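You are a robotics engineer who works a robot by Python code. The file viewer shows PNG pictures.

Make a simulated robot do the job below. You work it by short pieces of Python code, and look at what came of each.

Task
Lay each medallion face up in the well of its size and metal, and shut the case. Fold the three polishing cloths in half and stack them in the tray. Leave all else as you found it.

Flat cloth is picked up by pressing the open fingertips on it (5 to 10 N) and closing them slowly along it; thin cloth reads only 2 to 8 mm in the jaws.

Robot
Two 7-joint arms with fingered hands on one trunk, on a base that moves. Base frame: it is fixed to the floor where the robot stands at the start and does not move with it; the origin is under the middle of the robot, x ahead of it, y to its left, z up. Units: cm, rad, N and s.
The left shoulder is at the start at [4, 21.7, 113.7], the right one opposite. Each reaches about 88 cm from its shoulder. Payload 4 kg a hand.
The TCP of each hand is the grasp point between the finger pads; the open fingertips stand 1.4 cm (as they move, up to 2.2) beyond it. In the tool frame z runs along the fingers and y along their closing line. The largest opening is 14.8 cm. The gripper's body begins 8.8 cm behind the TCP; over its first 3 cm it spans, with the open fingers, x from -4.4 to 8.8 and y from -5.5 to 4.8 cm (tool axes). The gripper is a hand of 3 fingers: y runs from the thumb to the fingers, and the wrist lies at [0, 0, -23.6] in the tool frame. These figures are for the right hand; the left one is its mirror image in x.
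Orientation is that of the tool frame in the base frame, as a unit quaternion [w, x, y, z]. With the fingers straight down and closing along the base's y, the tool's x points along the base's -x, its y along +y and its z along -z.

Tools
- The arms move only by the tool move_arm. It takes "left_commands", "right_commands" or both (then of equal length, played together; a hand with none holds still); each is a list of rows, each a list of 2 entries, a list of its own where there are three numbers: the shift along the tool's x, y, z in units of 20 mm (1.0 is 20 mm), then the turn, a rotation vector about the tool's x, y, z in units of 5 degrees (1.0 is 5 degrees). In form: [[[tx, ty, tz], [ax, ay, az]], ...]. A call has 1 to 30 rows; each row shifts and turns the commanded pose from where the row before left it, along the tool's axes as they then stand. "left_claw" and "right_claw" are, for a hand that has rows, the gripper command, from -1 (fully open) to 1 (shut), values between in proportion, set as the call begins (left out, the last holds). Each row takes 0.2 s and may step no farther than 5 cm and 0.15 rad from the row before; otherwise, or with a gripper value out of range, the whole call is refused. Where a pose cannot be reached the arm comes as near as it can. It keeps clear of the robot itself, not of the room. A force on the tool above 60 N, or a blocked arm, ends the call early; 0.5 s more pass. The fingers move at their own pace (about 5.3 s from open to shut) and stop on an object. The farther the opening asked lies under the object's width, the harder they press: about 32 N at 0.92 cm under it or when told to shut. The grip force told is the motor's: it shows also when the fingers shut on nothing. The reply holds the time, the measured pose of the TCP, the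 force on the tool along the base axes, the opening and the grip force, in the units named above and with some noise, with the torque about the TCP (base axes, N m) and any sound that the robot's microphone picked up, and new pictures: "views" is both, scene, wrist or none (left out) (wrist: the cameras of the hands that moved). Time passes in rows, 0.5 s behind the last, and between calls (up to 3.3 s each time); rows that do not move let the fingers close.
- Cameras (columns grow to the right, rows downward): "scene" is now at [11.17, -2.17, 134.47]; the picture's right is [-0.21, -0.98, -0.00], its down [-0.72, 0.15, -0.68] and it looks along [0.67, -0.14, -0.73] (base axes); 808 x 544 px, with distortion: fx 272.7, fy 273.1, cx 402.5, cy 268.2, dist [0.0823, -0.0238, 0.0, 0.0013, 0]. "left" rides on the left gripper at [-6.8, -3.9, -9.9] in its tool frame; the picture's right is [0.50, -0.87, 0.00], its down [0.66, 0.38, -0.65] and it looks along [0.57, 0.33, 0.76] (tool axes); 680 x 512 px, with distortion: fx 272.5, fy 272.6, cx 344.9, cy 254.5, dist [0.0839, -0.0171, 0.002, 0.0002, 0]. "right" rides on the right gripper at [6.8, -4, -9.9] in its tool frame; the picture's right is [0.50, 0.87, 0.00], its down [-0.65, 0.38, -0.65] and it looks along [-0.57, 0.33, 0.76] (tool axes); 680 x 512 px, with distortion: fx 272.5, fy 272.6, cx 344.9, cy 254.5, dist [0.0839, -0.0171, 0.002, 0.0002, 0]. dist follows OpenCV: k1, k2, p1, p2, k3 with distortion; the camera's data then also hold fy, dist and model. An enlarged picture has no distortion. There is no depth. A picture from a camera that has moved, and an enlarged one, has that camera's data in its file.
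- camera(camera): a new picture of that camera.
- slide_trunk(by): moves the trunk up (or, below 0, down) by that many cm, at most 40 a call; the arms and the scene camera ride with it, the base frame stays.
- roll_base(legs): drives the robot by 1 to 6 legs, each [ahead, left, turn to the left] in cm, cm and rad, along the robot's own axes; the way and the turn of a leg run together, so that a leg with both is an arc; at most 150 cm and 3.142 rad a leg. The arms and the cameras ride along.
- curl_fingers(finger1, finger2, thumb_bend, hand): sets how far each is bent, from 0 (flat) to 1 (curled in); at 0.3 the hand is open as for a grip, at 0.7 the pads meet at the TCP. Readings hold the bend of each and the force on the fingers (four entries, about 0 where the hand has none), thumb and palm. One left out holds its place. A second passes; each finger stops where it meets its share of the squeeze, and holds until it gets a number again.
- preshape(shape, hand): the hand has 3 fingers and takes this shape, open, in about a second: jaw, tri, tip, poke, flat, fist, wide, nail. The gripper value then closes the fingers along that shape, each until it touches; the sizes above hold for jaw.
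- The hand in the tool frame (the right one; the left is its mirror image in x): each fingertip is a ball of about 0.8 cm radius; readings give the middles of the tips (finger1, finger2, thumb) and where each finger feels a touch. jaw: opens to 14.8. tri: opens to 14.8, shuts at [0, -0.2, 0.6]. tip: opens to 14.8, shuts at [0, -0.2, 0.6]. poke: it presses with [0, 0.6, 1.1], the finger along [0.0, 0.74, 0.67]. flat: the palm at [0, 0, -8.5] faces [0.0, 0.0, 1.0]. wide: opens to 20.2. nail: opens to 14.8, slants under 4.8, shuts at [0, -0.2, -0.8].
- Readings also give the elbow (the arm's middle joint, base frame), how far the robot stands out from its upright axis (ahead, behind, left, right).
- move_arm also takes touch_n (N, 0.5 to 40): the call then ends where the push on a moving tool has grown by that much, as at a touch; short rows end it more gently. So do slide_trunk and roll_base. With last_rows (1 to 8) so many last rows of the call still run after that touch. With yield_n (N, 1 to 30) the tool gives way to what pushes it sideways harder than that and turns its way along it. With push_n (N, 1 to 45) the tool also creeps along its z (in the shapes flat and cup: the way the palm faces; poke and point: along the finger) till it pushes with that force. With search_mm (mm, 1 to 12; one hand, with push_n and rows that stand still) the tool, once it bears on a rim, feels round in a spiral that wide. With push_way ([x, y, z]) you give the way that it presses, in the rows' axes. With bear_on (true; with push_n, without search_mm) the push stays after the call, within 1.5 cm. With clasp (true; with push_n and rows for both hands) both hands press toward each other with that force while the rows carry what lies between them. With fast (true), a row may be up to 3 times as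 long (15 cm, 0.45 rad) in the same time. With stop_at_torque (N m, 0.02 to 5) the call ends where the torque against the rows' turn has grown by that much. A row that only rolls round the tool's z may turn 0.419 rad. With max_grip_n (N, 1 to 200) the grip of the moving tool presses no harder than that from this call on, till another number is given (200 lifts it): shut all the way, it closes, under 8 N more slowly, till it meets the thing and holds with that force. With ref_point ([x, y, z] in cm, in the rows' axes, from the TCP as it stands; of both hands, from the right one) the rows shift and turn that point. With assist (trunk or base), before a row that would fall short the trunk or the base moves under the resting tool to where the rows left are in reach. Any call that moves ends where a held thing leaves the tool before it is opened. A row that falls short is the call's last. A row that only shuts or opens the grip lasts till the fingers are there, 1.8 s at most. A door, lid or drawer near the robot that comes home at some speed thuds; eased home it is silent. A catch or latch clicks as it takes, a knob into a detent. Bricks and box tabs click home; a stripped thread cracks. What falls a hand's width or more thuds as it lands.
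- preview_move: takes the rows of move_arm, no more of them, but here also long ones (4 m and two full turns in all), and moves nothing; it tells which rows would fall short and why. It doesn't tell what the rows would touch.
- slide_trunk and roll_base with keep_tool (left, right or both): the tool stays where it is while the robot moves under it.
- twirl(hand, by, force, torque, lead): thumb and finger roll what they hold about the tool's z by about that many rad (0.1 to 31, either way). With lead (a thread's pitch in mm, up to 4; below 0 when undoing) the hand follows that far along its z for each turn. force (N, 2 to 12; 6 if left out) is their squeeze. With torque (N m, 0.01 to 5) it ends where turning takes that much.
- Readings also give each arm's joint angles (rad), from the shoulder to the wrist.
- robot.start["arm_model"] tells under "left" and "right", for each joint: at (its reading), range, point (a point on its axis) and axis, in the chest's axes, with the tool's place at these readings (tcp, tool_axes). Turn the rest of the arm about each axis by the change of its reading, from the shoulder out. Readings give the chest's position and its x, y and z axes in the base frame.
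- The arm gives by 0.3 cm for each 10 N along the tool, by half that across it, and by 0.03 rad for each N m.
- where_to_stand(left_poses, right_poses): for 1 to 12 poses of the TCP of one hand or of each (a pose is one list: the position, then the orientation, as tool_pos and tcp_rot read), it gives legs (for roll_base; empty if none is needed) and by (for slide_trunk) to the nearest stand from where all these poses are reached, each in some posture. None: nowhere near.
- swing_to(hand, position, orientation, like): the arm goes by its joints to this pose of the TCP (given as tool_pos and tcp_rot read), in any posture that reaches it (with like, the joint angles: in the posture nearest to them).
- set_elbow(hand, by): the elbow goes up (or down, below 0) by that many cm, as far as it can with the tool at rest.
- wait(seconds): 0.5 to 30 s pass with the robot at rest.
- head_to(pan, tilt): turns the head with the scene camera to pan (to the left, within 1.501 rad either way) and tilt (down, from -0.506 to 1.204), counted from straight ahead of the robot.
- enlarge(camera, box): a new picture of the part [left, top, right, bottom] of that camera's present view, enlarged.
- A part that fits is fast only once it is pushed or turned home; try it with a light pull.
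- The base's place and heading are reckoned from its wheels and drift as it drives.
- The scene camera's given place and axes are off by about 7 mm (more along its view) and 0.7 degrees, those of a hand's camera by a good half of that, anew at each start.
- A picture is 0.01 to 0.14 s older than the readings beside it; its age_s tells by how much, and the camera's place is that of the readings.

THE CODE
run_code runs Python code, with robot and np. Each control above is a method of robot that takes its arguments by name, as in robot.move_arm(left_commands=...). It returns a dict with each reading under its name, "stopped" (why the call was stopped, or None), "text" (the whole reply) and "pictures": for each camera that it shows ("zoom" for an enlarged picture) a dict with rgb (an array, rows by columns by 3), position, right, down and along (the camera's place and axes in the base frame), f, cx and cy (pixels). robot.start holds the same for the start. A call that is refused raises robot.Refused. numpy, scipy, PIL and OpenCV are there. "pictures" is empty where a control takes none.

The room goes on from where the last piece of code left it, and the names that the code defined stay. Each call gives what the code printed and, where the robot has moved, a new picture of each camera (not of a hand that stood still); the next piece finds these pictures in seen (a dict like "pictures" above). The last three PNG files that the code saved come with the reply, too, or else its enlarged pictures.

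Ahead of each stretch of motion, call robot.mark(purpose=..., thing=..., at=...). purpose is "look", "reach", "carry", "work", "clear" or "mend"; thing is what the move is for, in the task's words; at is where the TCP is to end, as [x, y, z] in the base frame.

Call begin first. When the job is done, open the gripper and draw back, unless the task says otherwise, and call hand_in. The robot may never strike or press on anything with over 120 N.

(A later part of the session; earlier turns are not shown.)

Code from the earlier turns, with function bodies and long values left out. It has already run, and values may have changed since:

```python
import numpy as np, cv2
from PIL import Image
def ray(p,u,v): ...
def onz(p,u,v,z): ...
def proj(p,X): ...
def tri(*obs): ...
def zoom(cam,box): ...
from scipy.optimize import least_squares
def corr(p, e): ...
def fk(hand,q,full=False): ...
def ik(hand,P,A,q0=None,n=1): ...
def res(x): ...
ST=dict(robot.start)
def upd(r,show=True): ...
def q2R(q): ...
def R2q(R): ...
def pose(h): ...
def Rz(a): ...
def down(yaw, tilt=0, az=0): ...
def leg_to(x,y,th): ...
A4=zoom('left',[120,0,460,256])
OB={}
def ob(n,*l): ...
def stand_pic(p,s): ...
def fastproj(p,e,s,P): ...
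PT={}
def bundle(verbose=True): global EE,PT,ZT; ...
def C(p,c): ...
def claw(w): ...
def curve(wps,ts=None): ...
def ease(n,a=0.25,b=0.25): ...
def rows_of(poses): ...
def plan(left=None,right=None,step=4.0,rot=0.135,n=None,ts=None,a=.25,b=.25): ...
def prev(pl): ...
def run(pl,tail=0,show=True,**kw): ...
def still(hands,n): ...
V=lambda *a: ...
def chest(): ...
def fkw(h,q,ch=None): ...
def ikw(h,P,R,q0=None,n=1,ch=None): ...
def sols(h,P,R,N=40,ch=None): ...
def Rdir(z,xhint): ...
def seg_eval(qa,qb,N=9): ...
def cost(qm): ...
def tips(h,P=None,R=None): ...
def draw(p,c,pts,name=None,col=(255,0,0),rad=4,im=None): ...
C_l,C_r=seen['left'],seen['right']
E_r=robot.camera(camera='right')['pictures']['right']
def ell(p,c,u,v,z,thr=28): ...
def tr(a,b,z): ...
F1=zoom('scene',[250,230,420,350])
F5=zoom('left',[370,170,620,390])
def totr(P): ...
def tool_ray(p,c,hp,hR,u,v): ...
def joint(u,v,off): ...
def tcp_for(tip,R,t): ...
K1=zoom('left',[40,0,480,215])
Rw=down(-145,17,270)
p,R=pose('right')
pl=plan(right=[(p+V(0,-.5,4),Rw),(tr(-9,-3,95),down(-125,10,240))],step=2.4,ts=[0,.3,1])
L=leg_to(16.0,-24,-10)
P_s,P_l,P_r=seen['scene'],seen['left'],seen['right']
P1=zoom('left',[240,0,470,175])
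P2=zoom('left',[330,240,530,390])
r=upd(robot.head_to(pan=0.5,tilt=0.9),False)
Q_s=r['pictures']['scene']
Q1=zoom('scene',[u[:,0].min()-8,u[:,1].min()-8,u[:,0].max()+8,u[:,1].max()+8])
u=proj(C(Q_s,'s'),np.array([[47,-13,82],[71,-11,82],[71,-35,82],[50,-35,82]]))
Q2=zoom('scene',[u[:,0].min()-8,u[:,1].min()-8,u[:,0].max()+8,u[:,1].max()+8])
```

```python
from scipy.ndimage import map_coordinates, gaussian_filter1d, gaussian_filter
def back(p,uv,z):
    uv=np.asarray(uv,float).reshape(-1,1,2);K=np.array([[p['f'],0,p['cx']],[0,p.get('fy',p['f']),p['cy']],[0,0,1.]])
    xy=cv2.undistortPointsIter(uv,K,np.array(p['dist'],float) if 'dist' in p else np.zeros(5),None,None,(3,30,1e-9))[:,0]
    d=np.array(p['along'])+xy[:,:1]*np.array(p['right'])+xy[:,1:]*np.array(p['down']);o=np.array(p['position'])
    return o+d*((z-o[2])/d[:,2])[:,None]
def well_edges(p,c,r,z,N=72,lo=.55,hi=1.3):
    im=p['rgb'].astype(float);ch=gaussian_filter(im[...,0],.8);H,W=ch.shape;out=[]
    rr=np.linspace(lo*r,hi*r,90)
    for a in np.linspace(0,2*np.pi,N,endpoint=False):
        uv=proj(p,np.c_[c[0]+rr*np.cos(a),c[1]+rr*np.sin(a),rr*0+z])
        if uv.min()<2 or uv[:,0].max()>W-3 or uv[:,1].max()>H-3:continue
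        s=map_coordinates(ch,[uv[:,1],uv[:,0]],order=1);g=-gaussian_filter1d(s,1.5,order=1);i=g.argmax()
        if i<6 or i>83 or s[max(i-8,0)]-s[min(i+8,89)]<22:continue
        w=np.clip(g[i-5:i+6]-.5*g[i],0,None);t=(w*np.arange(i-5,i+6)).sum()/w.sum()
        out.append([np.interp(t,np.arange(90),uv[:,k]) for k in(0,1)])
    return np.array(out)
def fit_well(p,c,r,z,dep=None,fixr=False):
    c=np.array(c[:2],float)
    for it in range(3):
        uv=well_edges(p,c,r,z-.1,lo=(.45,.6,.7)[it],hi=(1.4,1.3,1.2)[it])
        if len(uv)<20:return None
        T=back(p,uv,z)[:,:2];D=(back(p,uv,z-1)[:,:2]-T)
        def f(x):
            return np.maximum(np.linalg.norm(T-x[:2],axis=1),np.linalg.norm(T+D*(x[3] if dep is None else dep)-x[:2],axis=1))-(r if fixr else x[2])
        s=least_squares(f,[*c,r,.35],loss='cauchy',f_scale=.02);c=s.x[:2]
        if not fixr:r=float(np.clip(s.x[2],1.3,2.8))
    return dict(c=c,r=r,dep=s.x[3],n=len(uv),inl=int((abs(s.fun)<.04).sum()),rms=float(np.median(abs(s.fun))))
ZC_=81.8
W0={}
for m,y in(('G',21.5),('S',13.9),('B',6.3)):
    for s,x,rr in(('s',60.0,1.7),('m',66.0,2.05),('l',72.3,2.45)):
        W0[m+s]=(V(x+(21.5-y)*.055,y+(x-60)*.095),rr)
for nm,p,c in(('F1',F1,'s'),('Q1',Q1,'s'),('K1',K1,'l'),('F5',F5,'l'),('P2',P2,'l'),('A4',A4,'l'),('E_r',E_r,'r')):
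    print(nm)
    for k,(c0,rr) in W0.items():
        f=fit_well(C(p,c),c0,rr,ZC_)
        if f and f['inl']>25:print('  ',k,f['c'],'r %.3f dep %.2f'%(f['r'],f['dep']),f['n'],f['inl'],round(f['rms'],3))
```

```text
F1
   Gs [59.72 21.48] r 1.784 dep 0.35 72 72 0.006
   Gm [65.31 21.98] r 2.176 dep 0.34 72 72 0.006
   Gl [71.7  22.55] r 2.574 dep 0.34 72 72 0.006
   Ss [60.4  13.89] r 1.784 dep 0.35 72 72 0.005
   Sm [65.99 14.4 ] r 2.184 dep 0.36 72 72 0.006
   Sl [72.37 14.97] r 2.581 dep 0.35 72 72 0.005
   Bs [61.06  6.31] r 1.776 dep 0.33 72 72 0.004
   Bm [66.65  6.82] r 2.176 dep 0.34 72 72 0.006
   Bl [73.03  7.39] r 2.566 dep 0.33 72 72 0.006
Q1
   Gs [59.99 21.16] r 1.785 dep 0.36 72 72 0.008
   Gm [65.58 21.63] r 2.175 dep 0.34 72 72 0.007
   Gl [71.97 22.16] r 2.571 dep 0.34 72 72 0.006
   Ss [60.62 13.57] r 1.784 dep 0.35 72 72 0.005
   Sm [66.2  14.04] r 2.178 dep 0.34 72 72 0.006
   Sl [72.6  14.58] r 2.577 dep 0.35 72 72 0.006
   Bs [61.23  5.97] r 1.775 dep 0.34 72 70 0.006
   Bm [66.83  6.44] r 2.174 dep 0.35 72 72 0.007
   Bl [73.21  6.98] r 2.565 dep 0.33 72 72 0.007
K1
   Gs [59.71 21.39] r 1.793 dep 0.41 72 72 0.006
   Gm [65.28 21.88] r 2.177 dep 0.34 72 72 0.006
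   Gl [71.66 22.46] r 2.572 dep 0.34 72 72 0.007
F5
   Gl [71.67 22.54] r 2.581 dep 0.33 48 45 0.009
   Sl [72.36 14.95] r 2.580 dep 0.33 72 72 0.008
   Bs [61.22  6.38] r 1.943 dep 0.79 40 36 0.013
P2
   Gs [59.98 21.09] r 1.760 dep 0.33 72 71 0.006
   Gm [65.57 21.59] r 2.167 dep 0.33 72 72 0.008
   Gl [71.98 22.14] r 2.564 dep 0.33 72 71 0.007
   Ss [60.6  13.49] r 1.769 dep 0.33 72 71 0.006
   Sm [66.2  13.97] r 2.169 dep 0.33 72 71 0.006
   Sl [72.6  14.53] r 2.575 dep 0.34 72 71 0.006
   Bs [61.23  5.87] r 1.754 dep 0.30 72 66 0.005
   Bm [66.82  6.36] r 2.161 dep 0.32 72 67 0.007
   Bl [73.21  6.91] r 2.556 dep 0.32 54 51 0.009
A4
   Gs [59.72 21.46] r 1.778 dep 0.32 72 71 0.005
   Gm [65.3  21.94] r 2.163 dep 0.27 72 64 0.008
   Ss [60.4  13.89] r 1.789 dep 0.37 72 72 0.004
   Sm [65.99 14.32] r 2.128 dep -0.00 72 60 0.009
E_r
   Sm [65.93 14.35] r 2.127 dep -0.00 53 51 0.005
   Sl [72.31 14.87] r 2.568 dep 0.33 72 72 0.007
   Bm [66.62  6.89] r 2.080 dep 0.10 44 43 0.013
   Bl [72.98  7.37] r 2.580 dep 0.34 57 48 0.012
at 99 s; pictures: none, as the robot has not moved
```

```python
WR={'s':1.78,'m':2.177,'l':2.573}
CUR=2
def add_wells(p,c,st,W,mininl=60):
    for k,c0 in W.items():
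        q=C(p,c);f=fit_well(q,c0,WR[k[1]],ZC_,dep=.345)
        if f and f['inl']>=mininl and abs(f['r']-WR[k[1]])<.05:
            u=proj(q,V(*f['c'],ZC_))[0];ob('w'+k,(c,st,p,u[0],u[1]))
W1={k:fit_well(C(F1,'s'),c0,rr,ZC_)['c'] for k,(c0,rr) in W0.items()}
for p,c,st in((F1,'s',1),(K1,'l',1),(F5,'l',1),(A4,'l',1),(E_r,'r',1),(C_r,'r',1),(C_l,'l',1),(Q1,'s',2),(P2,'l',2)):add_wells(p,c,st,W1)
ob('trNL',('l',2,P_l,306,246));ob('trNR',('l',2,P_l,106,14))
for n,u,v in[('Sl',307,104),('Sm',297,217),('Gs',434,130),('Ss',427,246),('Gm',447,356),('Bl',570,292),('Bs',579,402),('Bm',607,178),('Gl',264,383),('gFL',355,46),('d_gFR',784,125)]:ob(n,('s',2,Q2,u,v))
ob('gFL',('l',2,P_l,264,143))
bundle()
def sil_edges(p,c,r,z,N=72,lo=.8,hi=1.3):
    im=cv2.cvtColor(p['rgb'],cv2.COLOR_RGB2LAB).astype(float);im=np.stack([gaussian_filter(im[...,k],.8) for k in range(3)],-1);im[...,0]*=.5
    H,W=im.shape[:2];out=[];rr=np.linspace(lo*r,hi*r,60)
    for a in np.linspace(0,2*np.pi,N,endpoint=False):
        uv=proj(p,np.c_[c[0]+rr*np.cos(a),c[1]+rr*np.sin(a),rr*0+z])
        if uv.min()<2 or uv[:,0].max()>W-3 or uv[:,1].max()>H-3:continue
        s=np.stack([map_coordinates(im[...,k],[uv[:,1],uv[:,0]],order=1) for k in range(3)],1)
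        g=np.linalg.norm(gaussian_filter1d(s,1.2,axis=0,order=1),axis=1)
        pk=[i for i in range(3,57) if g[i]>=g[i-1] and g[i]>g[i+1] and g[i]>max(.35*g.max(),.6)]
        for i in pk[-2:]:
            t=i+.5*(g[i-1]-g[i+1])/(g[i-1]-2*g[i]+g[i+1]);out.append([np.interp(t,np.arange(60),uv[:,k]) for k in(0,1)])
    return np.array(out)
def fit_med(p,c,r,z,th=None,fixr=False):
    uv=sil_edges(p,c,r,z)
    T=back(p,uv,z)[:,:2];D=(back(p,uv,z-1)[:,:2]-T)
    def f(x):
        R_=r if fixr else x[2];a=np.linalg.norm(T-x[:2],axis=1)-R_
        b=np.minimum(a,np.linalg.norm(T+D*(x[3] if th is None else th)-x[:2],axis=1)-R_)
        return np.where(abs(a)<abs(b),a,b)
    x=[c[0],c[1],r,.9]
    for sc in(.1,.04,.02):s=least_squares(f,x,loss='cauchy',f_scale=sc);x=s.x
    return dict(c=x[:2],r=x[2],th=x[3],n=len(uv),inl=int((abs(s.fun)<.04).sum()))
MR={'s':1.6,'m':2.0,'l':2.4}
for nm,p,c in(('Q2',Q2,'s'),('P1',P1,'l')):
    for k in('Sl','Sm','Ss','Gl','Gm','Gs','Bl','Bm','Bs'):
        u=proj(C(p,c),PT[k])[0]
        if 0<u[0]<p['rgb'].shape[1] and 0<u[1]<p['rgb'].shape[0]:
            f=fit_med(C(p,c),PT[k],MR[k[1]],PT[k][2]);print(nm,k,f['c'],'r %.3f th %.2f'%(f['r'],f['th']),f['n'],f['inl'])
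```

```text
big d_yNL s 0 [3.49 2.09]
  big d_yNL l 0 [-9.79 -3.16]
  big d_yNL s 1 [ 6.82 13.47]
  big d_yNL l 1 [-9.11  1.57]
  big d_inlay s 0 [-6.25 -2.76]
  big d_inlay l 0 [ 3.51 -1.1 ]
  big d_inlay l 1 [ -4.39 -19.62]
  big d_inlay l 1 [11.44 -1.24]
  big d_sFL s 0 [ 1.47 -6.76]
  big d_sFL r 1 [ 3.31 -0.42]
  big d_gFR s 0 [ 2.12 -5.44]
  big d_gFR s 2 [-2.56 -5.54]
  big gFL s 0 [-2.06 55.87]
  big gFL s 1 [-11.4   45.52]
  big gFL r 1 [-35.72 -68.08]
  big gFL r 1 [  7.57 -28.11]
  big gFL l 1 [ 0.39 68.25]
  big gFL s 2 [ 0.58 52.47]
  big gFL l 2 [38.28 -0.4 ]
  big yFR r 0 [-3.19  3.39]
  big yFL s 1 [3.32 4.93]
  big P s 0 [ -0.42 -10.36]
  big P l 0 [24.49  2.87]
  big A s 0 [  0.49 -25.16]
  big A l 0 [10.14  5.44]
  big A s 1 [  3.81 -14.29]
  big A l 1 [-7.15 -1.08]
  big Sl l 1 [-33.71  47.99]
  big trNR s 0 [ 1.74 45.58]
  big trNR r 1 [136.76 -56.27]
  big trNR l 1 [-16.72 119.  ]
  big trNR l 2 [73.48 -1.56]
  big trFR s 0 [ 5.2  -3.17]
  big trFR r 1 [ 3.58 -0.35]
  big trFR l 1 [24.74 39.04]
  big trFR l 1 [-1.53 34.47]
  big trNL s 1 [0.24 3.72]
  big trNL r 1 [-0.78 -4.91]
  big trNL l 2 [32.19 -0.97]
  big trFRfloor l 1 [-3.77  0.19]
  big trFRfloor s 1 [-2.64  7.96]
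  big wGs s 1 [2.61 4.9 ]
  big wGs l 1 [-8.03  1.94]
  big wGs l 1 [ 10.02 -11.18]
  big wGs l 2 [5.52 4.11]
  big wGm s 1 [ 4.47 -1.67]
  big wGm l 1 [10.58  7.71]
  big wGm l 1 [27.34  0.22]
  big wGm l 2 [-1.76 21.21]
  big wGl s 1 [13.57 -0.18]
  big wGl l 1 [40.39  0.69]
  big wGl s 2 [ 8.44 -0.73]
  big wGl l 2 [-0.17 29.84]
  big wSs s 1 [ 7.39 -0.1 ]
  big wSs l 1 [-4.64 -1.75]
  big wSs l 2 [  4.95 -17.99]
  big wSm l 1 [  1.53 -33.12]
  big wSm s 2 [-4.2  -4.35]
  big wSl s 1 [4.99 7.6 ]
  big wSl l 1 [-3.3  9.9]
  big wSl s 2 [-0.45  5.87]
  big wBs s 2 [-11.58  -6.4 ]
  big wBs l 2 [ -0.45 -33.18]
  big wBm s 2 [-9.31 -5.82]
  big wBm l 2 [ -0.35 -19.93]
cost 2834.816121799396 n 373 zt 79.9787818047348 odo [-0.03 -0.84  0.01  0.24 -0.19 -0.  ]
[[-0.28 -1.19  1.54 -1.13 -0.92  0.76]
 [ 1.65  9.96 -1.12 13.5  -1.1   2.01]
 [-0.46 -0.64  0.01 -0.04  0.18  0.07]]
d_yNL [45.68  9.1  81.04]
d_inlay [50.24 30.19 80.14]
d_sNL [ 51.11 -48.58  79.77]
d_sFL [ 75.83 -45.76  79.78]
d_gNR [ 51.03 -44.61  79.83]
d_gFR [ 75.67 -41.14  79.74]
gFL [ 76.07 -17.42  72.05]
yFR [ 73.35 -12.36  81.09]
yFL [70.92 11.86 81.62]
yNR [ 48.97 -15.34  80.65]
P [55.5  15.64 83.76]
A [56.    9.74 85.38]
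Gm [ 54.52 -25.5   81.67]
Sl [ 67.04 -15.48  81.62]
Bs [ 54.22 -31.75  81.66]
Ss [ 60.31 -23.49  81.64]
Sm [ 59.88 -16.73  81.6 ]
Gs [ 67.7  -22.46  81.6 ]
Bl [ 59.89 -30.63  81.61]
Bm [ 67.41 -31.68  81.54]
Gl [ 50.64 -17.64  81.61]
trNR [126.22 -47.32  29.34]
trFR [107.47 -24.24  83.04]
trNL [74.93 -7.   82.58]
trFL [107.32  -4.03  82.14]
trFRfloor [ 99.26 -21.96  84.84]
trFLfloor [106.62  -5.13  79.39]
wGs [60.05 21.57 81.75]
wGm [66.19 22.15 81.49]
wGl [72.48 22.   81.55]
wSs [60.13 13.19 83.11]
wSm [66.1  14.17 82.4 ]
wSl [72.54 14.7  81.4 ]
wBs [60.38  5.98 83.62]
wBm [66.18  6.56 83.03]
wBl [74.3   7.7  80.55]
Q2 Sl [ 67.1  -15.54] r 2.353 th -0.40 115 54
Q2 Sm [ 60.05 -16.73] r 2.119 th 1.68 114 72
Q2 Ss [ 60.34 -23.54] r 1.619 th 0.81 112 53
Q2 Gl [ 50.72 -17.51] r 2.497 th 0.90 97 70
Q2 Gm [ 54.61 -25.44] r 2.119 th 0.84 131 92
Q2 Gs [ 67.8  -22.46] r 1.702 th 0.86 117 82
Q2 Bl [ 59.93 -30.66] r 2.512 th 0.83 140 98
Q2 Bm [ 67.4  -31.76] r 2.090 th 0.86 96 71
Q2 Bs [ 54.26 -31.71] r 1.714 th 0.85 121 80
P1 Sl [ 66.76 -15.06] r 2.559 th 0.90 99 11
P1 Sm [ 59.73 -16.75] r 1.960 th 16.45 48 8
P1 Gs [ 67.58 -22.76] r 1.583 th 2.44 77 15
at 99 s; pictures: none, as the robot has not moved
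```

```python
def cam(c): return robot.camera(camera=c)['pictures'][c]
old=P_l;P_l=cam('left')
for n in OB: OB[n]=[(c,s,(P_l if p is old else p),u,v) for c,s,p,u,v in OB[n]]
EE=np.array([[-.22,.27,1.69,.15,-.85,.12],[.28,.21,.59,-.04,.09,-.43],[-.31,-.42,-.08,-.15,-.01,.1]]);EE[:,3:]=np.radians(EE[:,3:]);PT={};ZT=80.1;ZPRI=80.03
MR={'s':1.7,'m':2.1,'l':2.5}
bundle()
```

```text
cost 42.14236014672728 n 373 zt 80.04174899768361 odo [ 0.08 -0.14 -0.    0.04 -0.05 -0.01]
[[-0.24  0.34  1.75  0.15 -0.83  0.09]
 [ 0.27  0.26  0.66  0.07  0.2  -0.47]
 [-0.34 -0.46 -0.04 -0.15  0.02  0.07]]
d_yNL [46.43  9.32 80.05]
d_inlay [50.   29.1  80.04]
d_sNL [ 50.78 -48.51  80.03]
d_sFL [ 75.6  -45.97  80.06]
d_gNR [ 50.78 -44.52  80.08]
d_gFR [ 75.53 -41.28  80.03]
gFL [ 73.18 -17.13  80.77]
yFR [ 73.18 -12.66  81.39]
yFL [70.93 11.57 81.77]
yNR [ 48.69 -15.52  80.98]
P [56.07 15.93 81.75]
A [56.58 10.43 81.77]
Gm [ 54.32 -25.6   81.99]
Sl [ 66.93 -15.72  81.94]
Bs [ 54.01 -31.78  81.99]
Ss [ 60.12 -23.64  81.96]
Sm [ 59.71 -16.93  81.88]
Gs [ 67.48 -22.63  81.95]
Bl [ 59.67 -30.7   81.94]
Bm [ 67.17 -31.77  81.93]
Gl [ 50.38 -17.83  81.98]
trNR [ 76.32 -27.2   83.48]
trFR [108.54 -24.34  83.23]
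trNL [74.56 -7.38 83.36]
trFL [106.54  -4.51  83.26]
trFRfloor [108.49 -24.07  79.86]
trFLfloor [105.9   -5.58  80.57]
wGs [59.92 21.08 81.77]
wGm [65.5  21.56 81.78]
wGl [71.89 22.1  81.77]
wSs [60.55 13.52 81.75]
wSm [66.14 13.98 81.77]
wSl [72.47 14.45 81.82]
wBs [61.18  5.95 81.74]
wBm [66.77  6.42 81.74]
wBl [73.13  6.95 81.76]
at 99 s; pictures: none, as the robot has not moved
```

```python
ZC_=81.76
MED={}
for k in('Sl','Sm','Ss','Gl','Gm','Gs','Bl','Bm','Bs'):
    z=81.9 if k in('Sl','Sm') else 81.97
    f=fit_med(C(Q2,'s'),PT[k],MR[k[1]],z,th=.85,fixr=True);MED[k]=V(*f['c'],z);print(k,MED[k],f['inl'],end=' | ')
    if k in('Sl','Sm','Gs'):
        f=fit_med(C(P1,'l'),PT[k],MR[k[1]],z,th=.85,fixr=True);print(f['c'],f['inl'],end='')
    print()
LOC={m+s:V(u,v) for m,v in(('G',7.6),('S',0),('B',-7.6)) for s,u in(('s',-5.6),('m',0),('l',6.4))}
def wellpos(k,cp): return V(*(cp[:2]+Rz(np.degrees(cp[2]))[:2,:2]@LOC[k]),ZC_)
s=least_squares(lambda cp:np.concatenate([wellpos(k,cp)[:2]-PT['w'+k][:2] for k in LOC]),[66,14,.08]);CP=s.x;print(CP,np.degrees(CP[2]),abs(s.fun).max())
GH=0.8  # TCP above the medallion's top
RL=down(-85);k='Sl'
robot.mark(purpose='reach',thing='large silver medallion',at=[float(x) for x in MED[k]+V(0,0,GH)])
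pl=plan(left=[(MED[k]+V(0,0,5),RL),(MED[k]+V(0,0,GH),RL)],step=2.0,b=.5)
r=run(pl,left_claw=claw(6.1))
r=run(still(['left'],4),left_claw=claw(4.2),max_grip_n=10);print(ST['left_fingertips'])
```

```text
Sl [ 67.08 -15.67  81.9 ] 72 | [ 67.01 -15.7 ] 61
Sm [ 59.82 -16.94  81.9 ] 72 | [ 59.71 -16.98] 72
Ss [ 60.24 -23.61  81.97] 75 | 
Gl [ 50.48 -17.78  81.97] 51 | 
Gm [ 54.45 -25.58  81.97] 92 | 
Gs [ 67.61 -22.55  81.97] 91 | [ 67.53 -22.6 ] 55
Bl [ 59.78 -30.7   81.97] 98 | 
Bm [ 67.24 -31.76  81.97] 88 | 
Bs [ 54.15 -31.76  81.97] 93 | 
[66.13 13.98  0.08] 4.738663596473288 0.05858516939303193
t=102.4 stop=None
 left p=[ 67.04 -15.72  82.76] F=[0.3 0.7 3.4] w=6.11 g=0.0 ff=[0.1, 0.1, 0.1, 0.0, 0.0, 0.1]
 right p=[ 68.97 -64.89  95.01] F=[ 0.2 -0.3 -0.4] w=4.96 g=0.0 ff=[0.1, 0.0, 0.0, 0.1, 0.1, 0.0] 
t=104.2 stop=None
 left p=[ 67.06 -15.77  82.69] F=[0.6 0.1 2.1] w=4.77 g=9.8 ff=[7.5, 8.5, 0.1, 0.0, 8.0, 0.1]
 right p=[ 68.99 -64.9   94.99] F=[ 0.1 -0.4 -0.1] w=4.96 g=0.0 ff=[0.1, 0.0, 0.0, 0.0, 0.0, 0.0] 
[[-2.56, 1.54, 0.46], [2.61, 1.6, 0.52], [-0.04, -2.94, 0.51]]
at 104 s; pictures: scene, left
```

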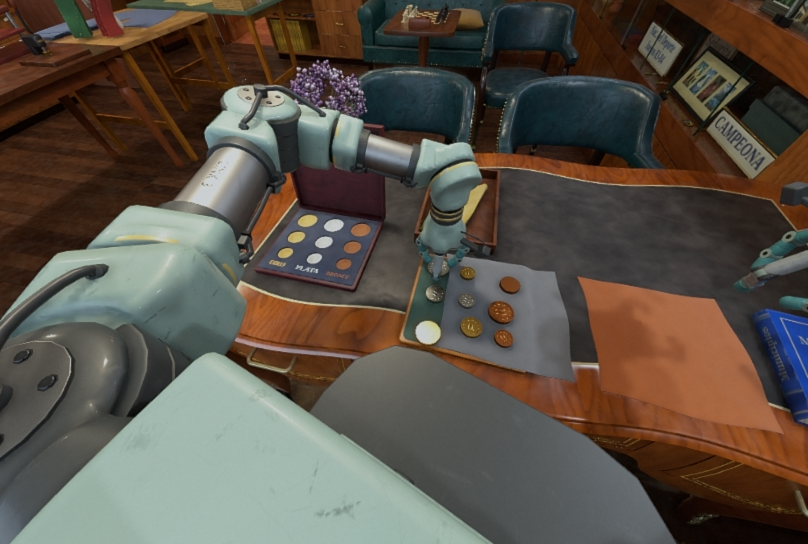

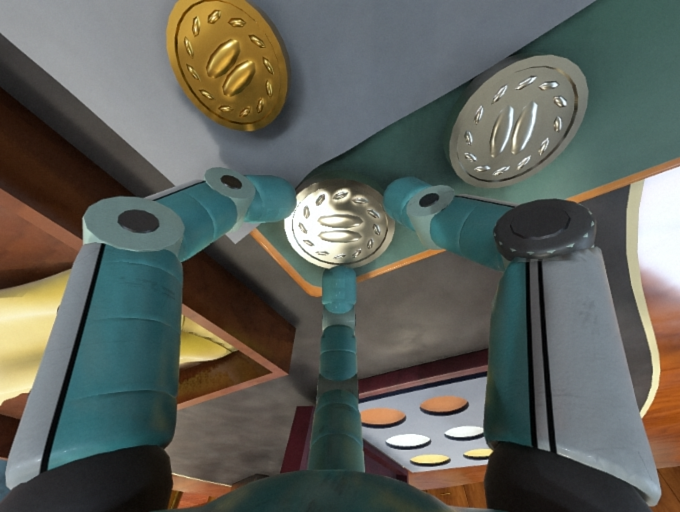

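```python
z0=zoom('left',[260,150,420,290])
p,R=pose('left');w=wellpos('Sl',CP)
robot.mark(purpose='carry',thing='large silver medallion',at=[float(x) for x in w+V(0,0,1.3)])
ZH=85.4
pl=plan(left=[(p+V(0,0,2),RL),(V(p[0]+.5,p[1]+5,87.5),RL),(V(w[0]-1.5,w[1]-4,87.3),RL),(V(w[0],w[1],ZH),RL)],step=3.2,ts=[0,5,13,33,41],a=.3,b=.3)
r=run(pl,tail=1);print(ST['left_fingertips'])
T1=zoom('left',[200,60,480,330])
```

```text
t=109.6 stop=None
 left p=[72.63 14.51 85.37] F=[-0.2  0.8 -1.7] w=4.74 g=10.3 ff=[7.1, 8.2, 0.0, 0.0, 7.6, 0.0]
 right p=[ 69.01 -64.78  95.02] F=[ 0.1 -0.1  0.1] w=4.96 g=0.1 ff=[0.0, 0.0, 0.0, 0.0, 0.0, 0.0] 
[[-2.56, 1.54, 0.46], [2.62, 1.49, 0.52], [-0.04, -2.94, 0.51]]
at 110 s; pictures: scene, left, 144_zoom.png, 146_zoom.png
```

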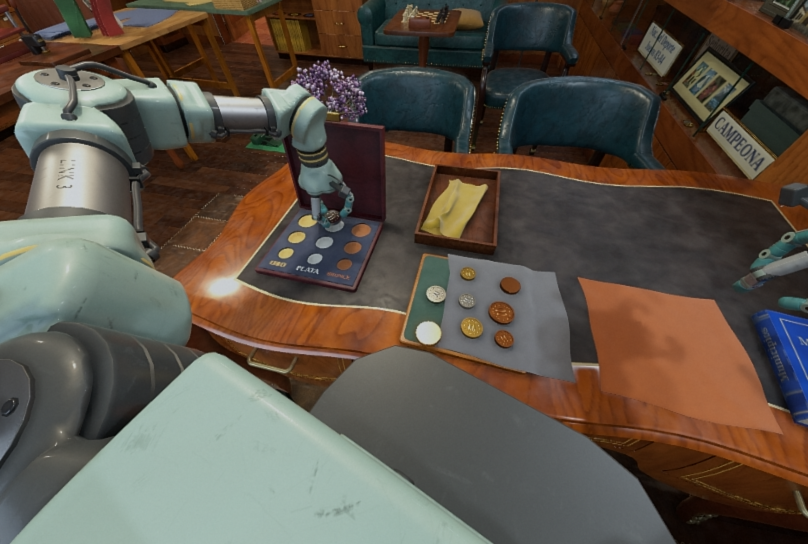

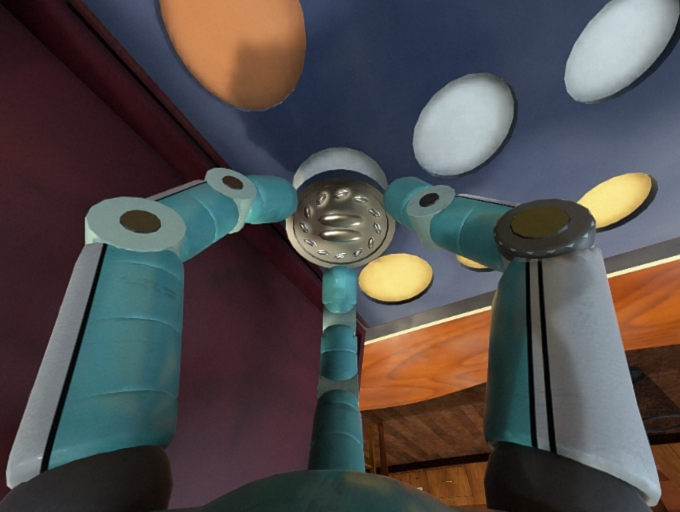

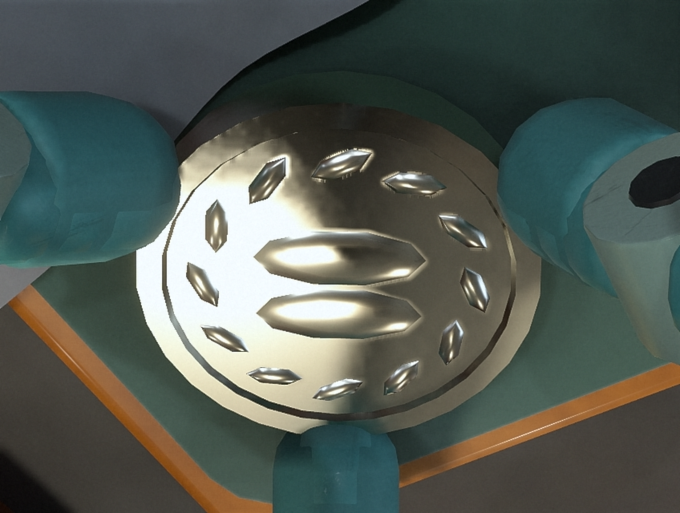

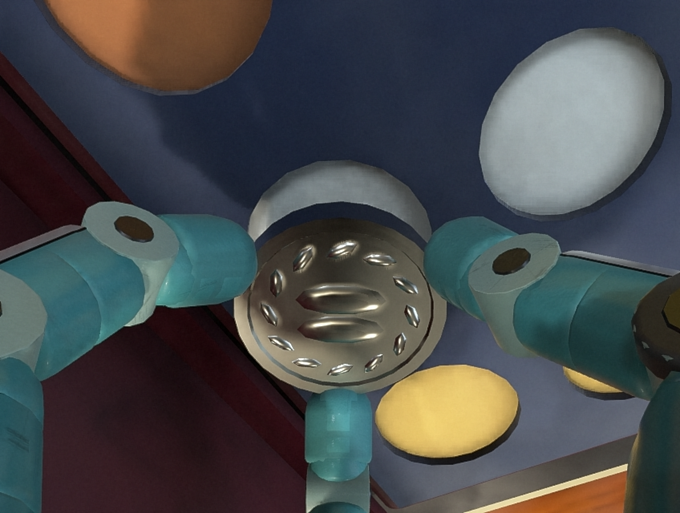

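```python
def fit_case(pics,cp0,keys,freez=False):
    cp=np.array(cp0,float);z=ZC_
    data=[]
    for p in pics:
        for k in keys:
            uv=well_edges(p,wellpos(k,cp),WR[k[1]],ZC_-.1,N=90,lo=.68,hi=1.25)
            if len(uv)>8:
                T=back(p,uv,ZC_)[:,:2];data.append((k,T,back(p,uv,ZC_-1)[:,:2]-T))
    def f(x):
        dz=-x[3] if freez else 0
        return np.concatenate([np.maximum(np.linalg.norm(T+D*dz-wellpos(k,x[:3])[:2],axis=1),np.linalg.norm(T+D*(dz+.345)-wellpos(k,x[:3])[:2],axis=1))-WR[k[1]] for k,T,D in data])
    x=np.r_[cp,0]
    for sc in(.1,.04,.015):s=least_squares(f,x,loss='cauchy',f_scale=sc);x=s.x
    return x,int((abs(s.fun)<.03).sum()),len(s.fun)
def fit_held(p,h,k,dz=None):
    P,R=pose(h);c=P-V(0,0,GH);r=MR[k[1]]
    uv=sil_edges(p,c,r,c[2],N=120,lo=.92,hi=1.35)
    T=back(p,uv,c[2])[:,:2];D=back(p,uv,c[2]-1)[:,:2]-T
    def f(x):
        d=x[2] if dz is None else dz
        a=np.linalg.norm(T+D*d-x[:2],axis=1)-r;b=np.minimum(a,np.linalg.norm(T+D*(d+.85)-x[:2],axis=1)-r)
        return np.where(abs(a)<abs(b),a,b)
    x=[c[0],c[1],0]
    for sc in(.06,.03,.015):s=least_squares(f,x,loss='cauchy',f_scale=sc);x=s.x
    X=V(x[0],x[1],c[2]-(x[2] if dz is None else dz))
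    return X-P,int((abs(s.fun)<.03).sum()),len(uv)
T0=cam('left');T2=zoom('left',[270,135,410,285])
for fz in(False,True):print(fit_case([C(T0,'l'),C(T1,'l')],CP,list(LOC),fz),fit_case([C(T1,'l')],CP,['Sl','Sm','Bl','Gl'],fz))
print(fit_held(C(T2,'l'),'left','Sl'),fit_held(C(T2,'l'),'left','Sl',0),fit_held(C(T1,'l'),'left','Sl'))
P,R=pose('left');print(P,R[:,2],np.mean(tips('left'),0)-P,wellpos('Sl',CP))
o,_,_=fit_held(C(T2,'l'),'left','Sl');a=np.linspace(0,6.283,60)
ring=np.c_[2.5*np.cos(a),2.5*np.sin(a),0*a]+P+o
im=draw(T2,'l',ring,rad=1);draw(T2,'l',ring-V(0,0,.85),'a.png',col=(0,255,0),rad=1,im=im)
```

```text
(array([66.17, 13.94,  0.08,  0.  ]), 584, 721) (array([66.17, 13.95,  0.08,  0.  ]), 196, 253)
(array([66.17, 13.94,  0.08,  0.01]), 586, 721) (array([66.17, 13.95,  0.08,  0.  ]), 195, 253)
(array([-0.1 ,  0.07, -0.66]), 93, 168) (array([-0.09,  0.14, -0.8 ]), 56, 168) (array([-0.1 ,  0.07, -0.66]), 88, 165)
[72.63 14.51 85.37] [ 0.  0. -1.] [ 0.03  0.01 -0.5 ] [72.51 14.51 81.76]
at 110 s; pictures: a.png
```

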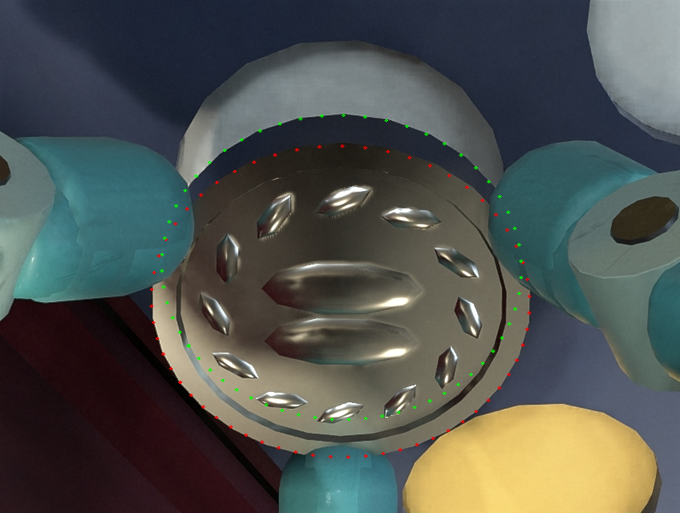

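```python
np.set_printoptions(precision=3)
CP=fit_case([C(T0,'l'),C(T1,'l')],CP,list(LOC))[0][:3]
off=o;w=wellpos('Sl',CP);tgt=V(w[0]-off[0],w[1]-off[1],ZC_-off[2]+.85);print(tgt)
r=run(plan(left=[(tgt+V(0,0,.7),RL),(tgt+V(0,0,.15),RL)],n=5))
def check(k,keys=None):
    a=cam('left');b=zoom('left',[200,60,480,330])
    cp,n,m=fit_case([C(a,'l'),C(b,'l')],CP,keys or [x for x in LOC if x not in FILLED])
    o,n2,m2=fit_held(C(b,'l'),'left',k);P,R=pose('left')
    e=(P+o-wellpos(k,cp[:3]));print('case',cp[:3],n,m,'held',o,n2,'err',e[:2],'bottom over insert %.2f'%(e[2]-.85))
    return e,cp[:3],o
FILLED=set()
e,cp,o=check('Sl')
```

```text
[72.645 14.409 83.27 ]
t=111.0 stop=None
 left p=[72.68 14.44 83.49] F=[-0.3  1.6 -0.8] w=4.74 g=10.1 ff=[7.1, 8.2, 0.0, 0.0, 7.4, 0.1]
 right p=[ 69.02 -64.78  95.02] F=[-0.1 -0.3  0.1] w=4.96 g=0.0 ff=[0.1, 0.1, 0.1, 0.1, 0.0, 0.0] 
case [66.177 13.899  0.084] 343 670 held [-0.249 -0.218 -0.369] 54 err [-0.124 -0.212] bottom over insert 0.51
at 111 s; pictures: scene, left, 152_zoom.png
```

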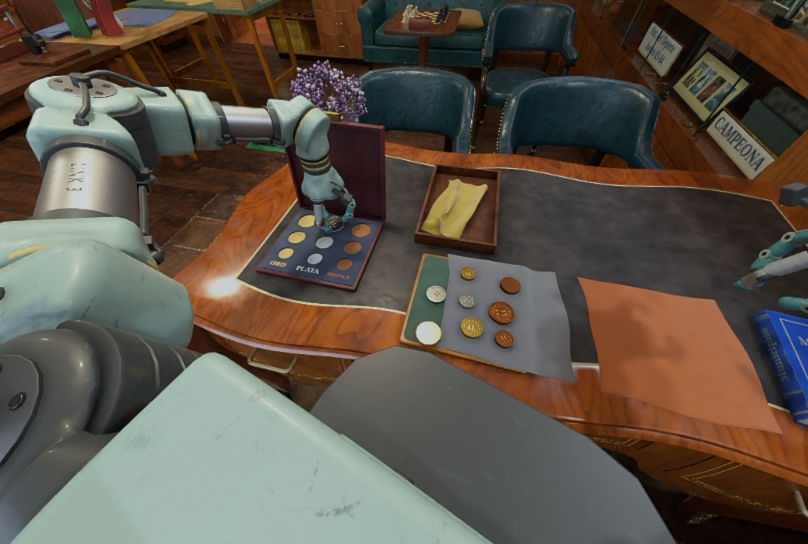

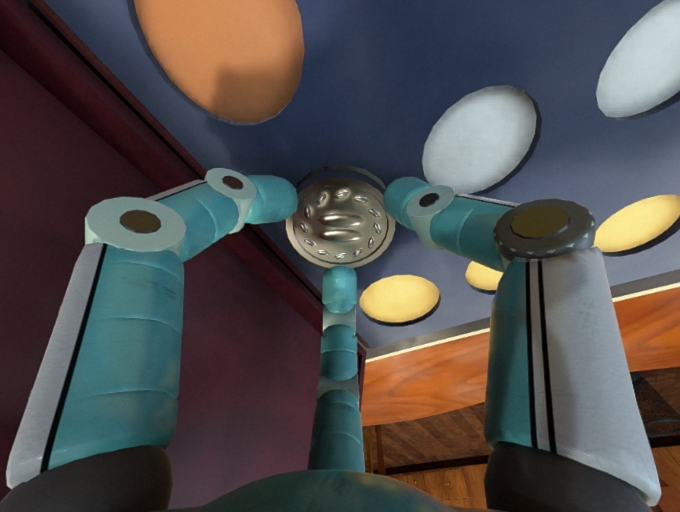

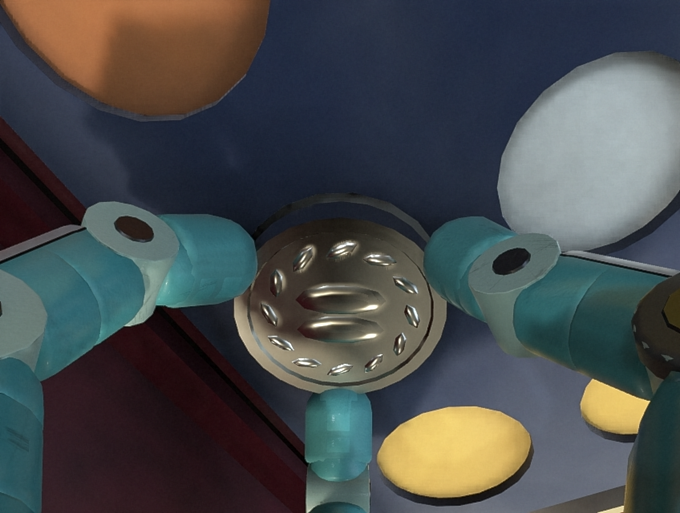

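```python
P,R=pose('left');w=wellpos('Sl',cp)
r=run(plan(left=[(V(w[0]-off[0],w[1]-off[1],82.85),RL)],n=5,a=.01,b=.01),touch_n=4);print(ST['left_fingertips'])
z=zoom('left',[270,135,410,285])
```

```text
t=112.6 stop=stopped in row 5 (left hand): the force on the tool changed by as much as was asked; the commanded pose now lies on the row's line, as far along as the tool got
 left p=[72.67 14.34 83.24] F=[-0.5 -0.1 -0.3] w=4.74 g=9.9 ff=[7.1, 9.0, 0.1, 0.1, 8.1, 0.0]
 right p=[ 69.02 -64.78  95.  ] F=[ 0.2 -0.2  0. ] w=4.96 g=0.1 ff=[0.0, 0.1, 0.0, 0.0, 0.0, 0.0] 
[[-2.56, 1.54, 0.46], [2.68, 1.5, 0.48], [-0.04, -2.94, 0.51]]
at 113 s; pictures: scene, 155_zoom.png
```

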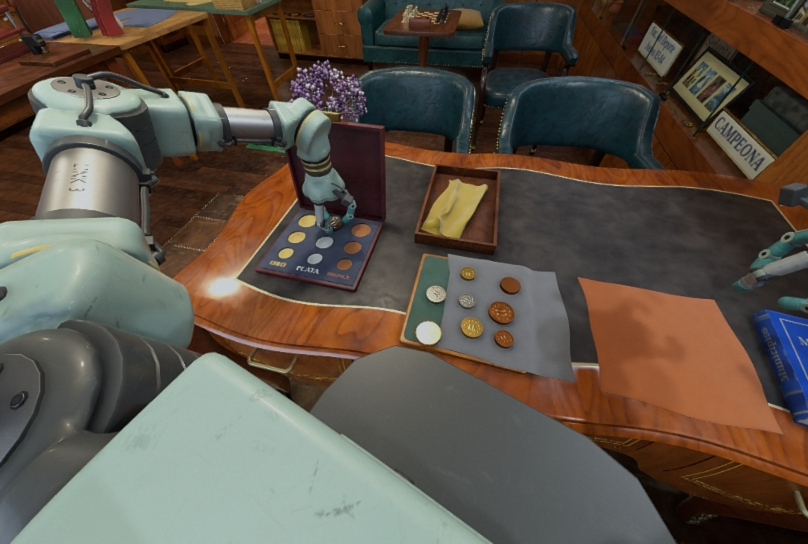

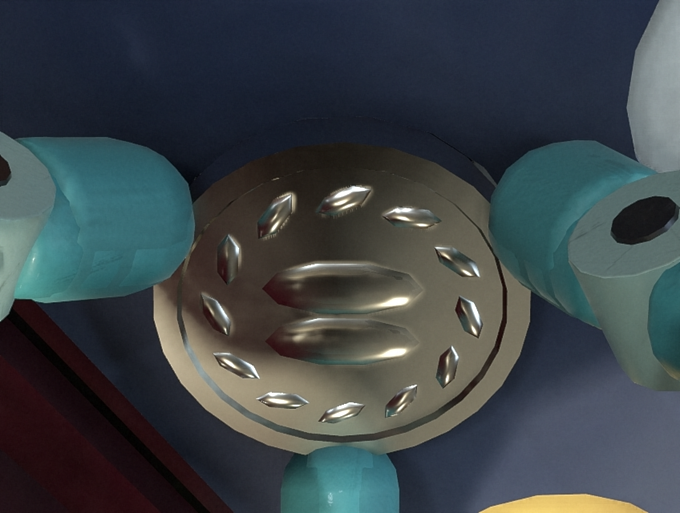

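```python
r=run(plan(left=[(V(72.63,14.44,83.24),RL),(V(72.63,14.44,82.9),RL)],n=6,ts=[0,.4,1],a=.01,b=.01),touch_n=4);print(ST['left_fingertips'])
z=zoom('left',[270,135,410,285])
```

```text
t=114.5 stop=stopped in row 6 (left hand): the force on the tool changed by as much as was asked; the commanded pose now lies on the row's line, as far along as the tool got
 left p=[72.68 14.41 83.25] F=[-0.1 -0.4  0.2] w=4.74 g=9.6 ff=[7.2, 9.7, 0.0, 0.0, 7.6, 0.0]
 right p=[ 69.03 -64.78  94.99] F=[0.1 0.  0.4] w=4.96 g=0.1 ff=[0.0, 0.1, 0.0, 0.0, 0.0, 0.1] 
[[-2.55, 1.42, 0.55], [2.58, 1.47, 0.45], [-0.04, -2.94, 0.51]]
at 114 s; pictures: scene, 158_zoom.png
```

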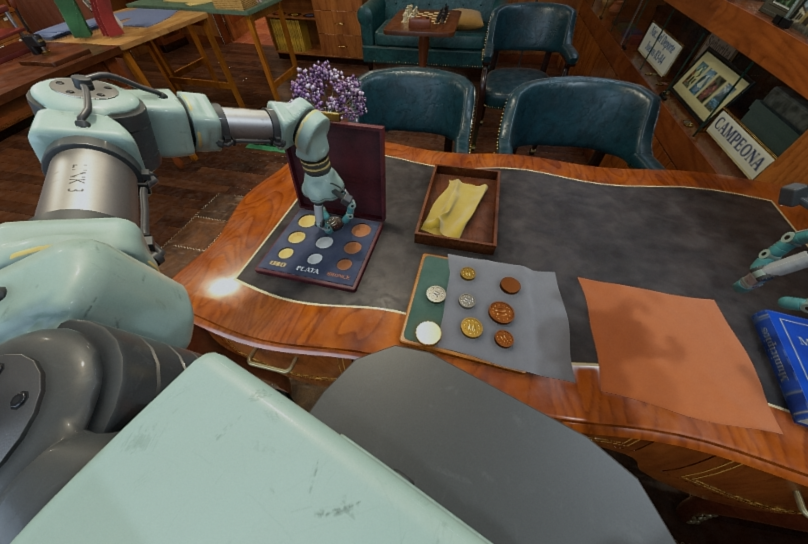

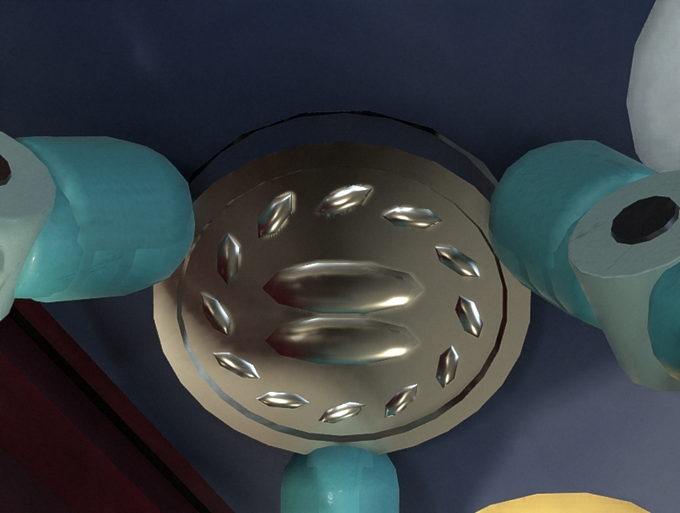

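```python
P,R=pose('left')
r=run(plan(left=[(P+V(-.09,.03,.03),RL),(P+V(-.09,.03,-.25),RL)],n=4,ts=[0,.5,1],a=.01,b=.01),tail=1);print(ST['left_fingertips'],ST['left_moment'])
z=zoom('left',[270,135,410,285])
```

```text
t=115.8 stop=None
 left p=[72.56 14.47 83.23] F=[0.7 1.3 3. ] w=4.74 g=10.2 ff=[7.4, 12.6, 0.0, 0.1, 8.1, 0.0]
 right p=[ 68.99 -64.82  95.03] F=[ 0.2 -0.3  0.4] w=4.96 g=0.2 ff=[0.0, 0.0, 0.0, 0.0, 0.1, 0.0] 
[[-2.67, 1.54, 0.47], [2.58, 1.47, 0.45], [-0.04, -2.94, 0.51]] [0.09, -0.04, 0.01]
at 116 s; pictures: scene, 161_zoom.png
```

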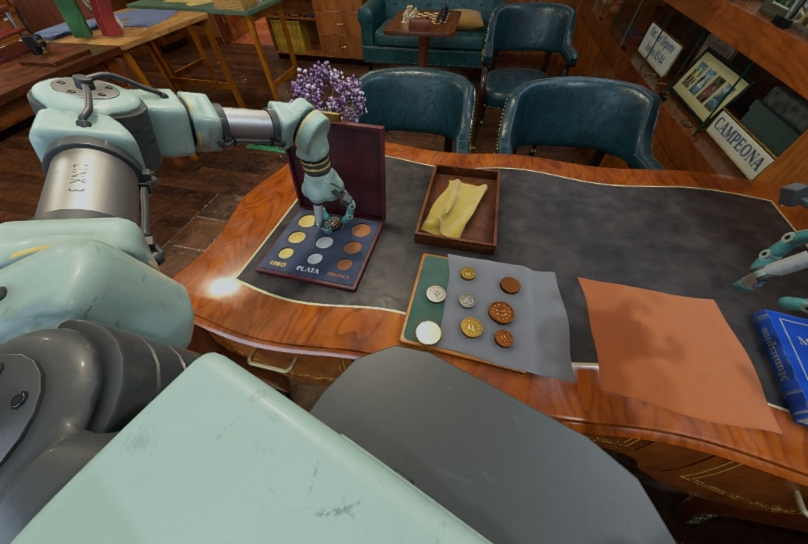

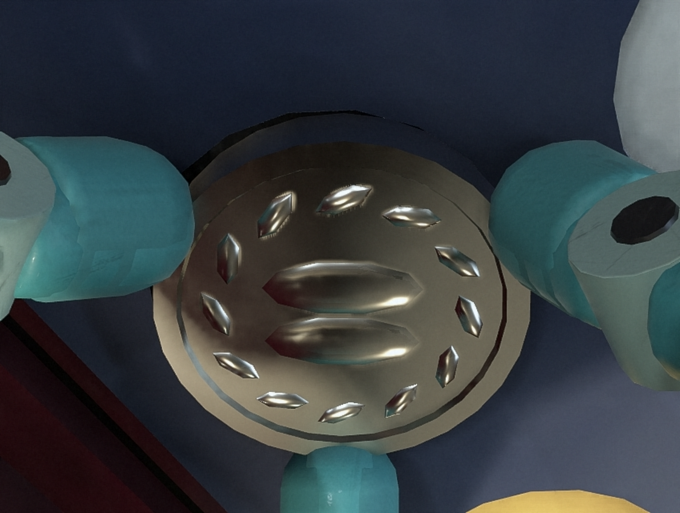

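```python
r=run(plan(left=[(V(72.63,14.43,83.22),RL)],n=2),show=True)
robot.mark(purpose='clear',thing='large silver medallion',at=[71,12,87.5])
r=run(still(['left'],3),left_claw=claw(5.8))
z=zoom('left',[270,135,410,285])
```

```text
t=116.6 stop=None
 left p=[72.59 14.47 83.23] F=[0.1 2.1 5.2] w=4.74 g=10.2 ff=[7.1, 13.2, 0.0, 0.0, 9.9, 0.0]
 right p=[ 68.97 -64.82  95.03] F=[-0.1 -0.1  0.2] w=4.96 g=0.1 ff=[0.0, 0.1, 0.1, 0.0, 0.0, 0.1] 
t=118.8 stop=None
 left p=[72.62 14.47 83.27] F=[0.3 0.3 0.1] w=5.82 g=0.0 ff=[0.0, 0.2, 0.0, 0.0, 0.0, 0.1]
 right p=[ 69.01 -64.8   95.02] F=[ 0.  -0.3  0.2] w=4.96 g=0.1 ff=[0.0, 0.0, 0.1, 0.0, 0.0, 0.0]
at 119 s; pictures: scene, left, 165_zoom.png
```

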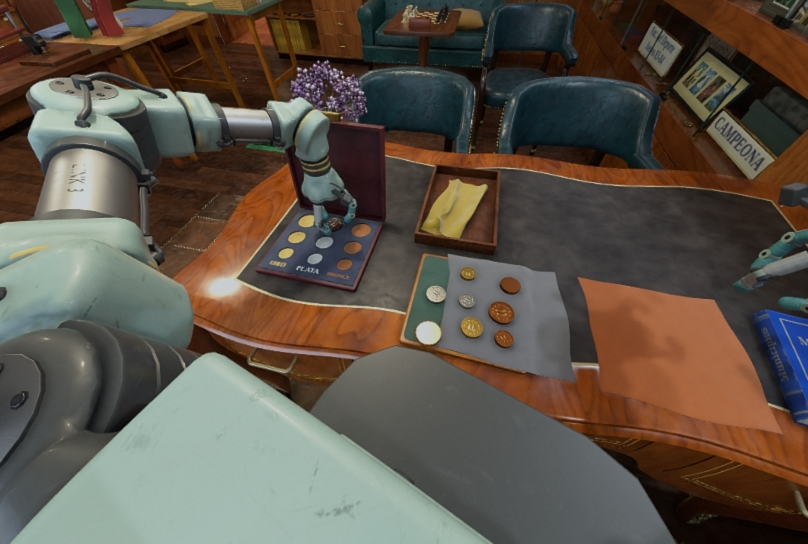

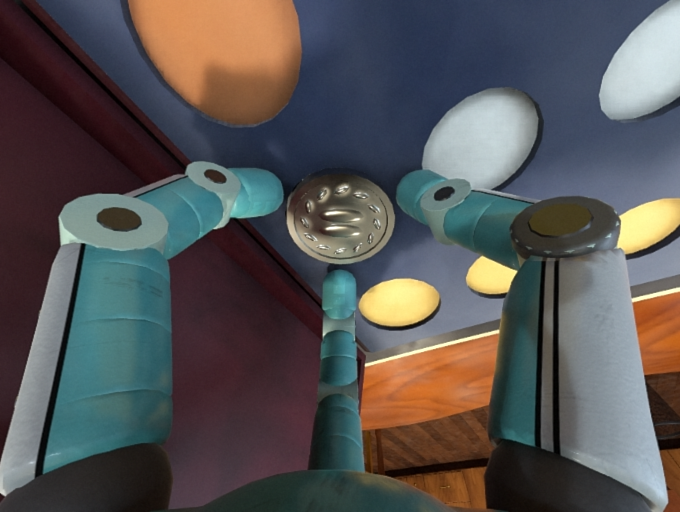

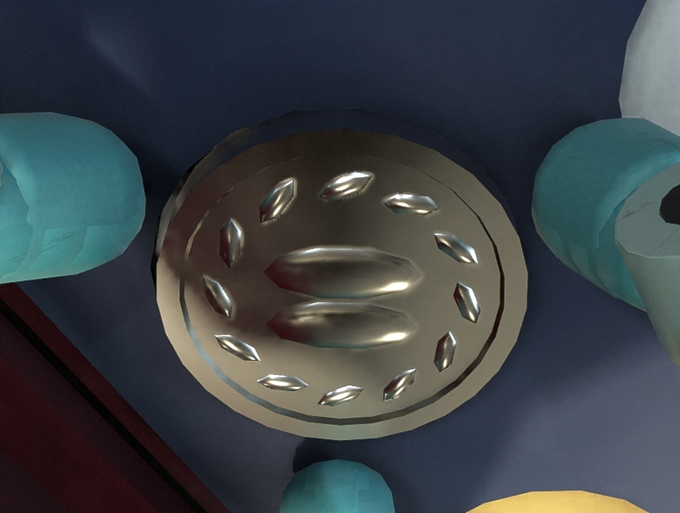

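```python
def seat(k,p,c,cp=None,name=None):
    q=C(p,c);w=wellpos(k,CP if cp is None else cp);r=MR[k[1]];z=ZC_-.345+.85
    uv=sil_edges(q,w,r,z,N=120,lo=.9,hi=1.13)
    T=back(q,uv,z)[:,:2];D=back(q,uv,z-1)[:,:2]-T
    def f(x):
        h=x[2]+(T-x[:2])@x[3:5]
        return np.r_[np.linalg.norm(T-D*h[:,None]-x[:2],axis=1)-r]
    best=None
    for x in([w[0],w[1],0,0,0],[w[0],w[1],.17,.07,0],[w[0],w[1],.17,-.07,0],[w[0],w[1],.17,0,.07],[w[0],w[1],.17,0,-.07]):
        for sc in(.05,.025,.012):s=least_squares(f,x,loss='cauchy',f_scale=sc);x=s.x
        if best is None or s.cost<best.cost:best=s
    x=best.x
    print(k,'off',x[:2]-w[:2],'height over seat %.2f'%x[2],'tilt deg',np.degrees(x[3:]),'inl',int((abs(best.fun)<.02).sum()),len(uv))
    if name:
        a=np.linspace(0,6.283,48);draw(p,c,np.c_[w[0]+r*np.cos(a),w[1]+r*np.sin(a),0*a+z],name,rad=1)
    return x
x=seat('Sl',z,'l',cp,'a.png')
```

```text
Sl off [-0.089  0.062] height over seat 0.00 tilt deg [-0.055 -0.126] inl 110 175
at 119 s; pictures: a.png
```

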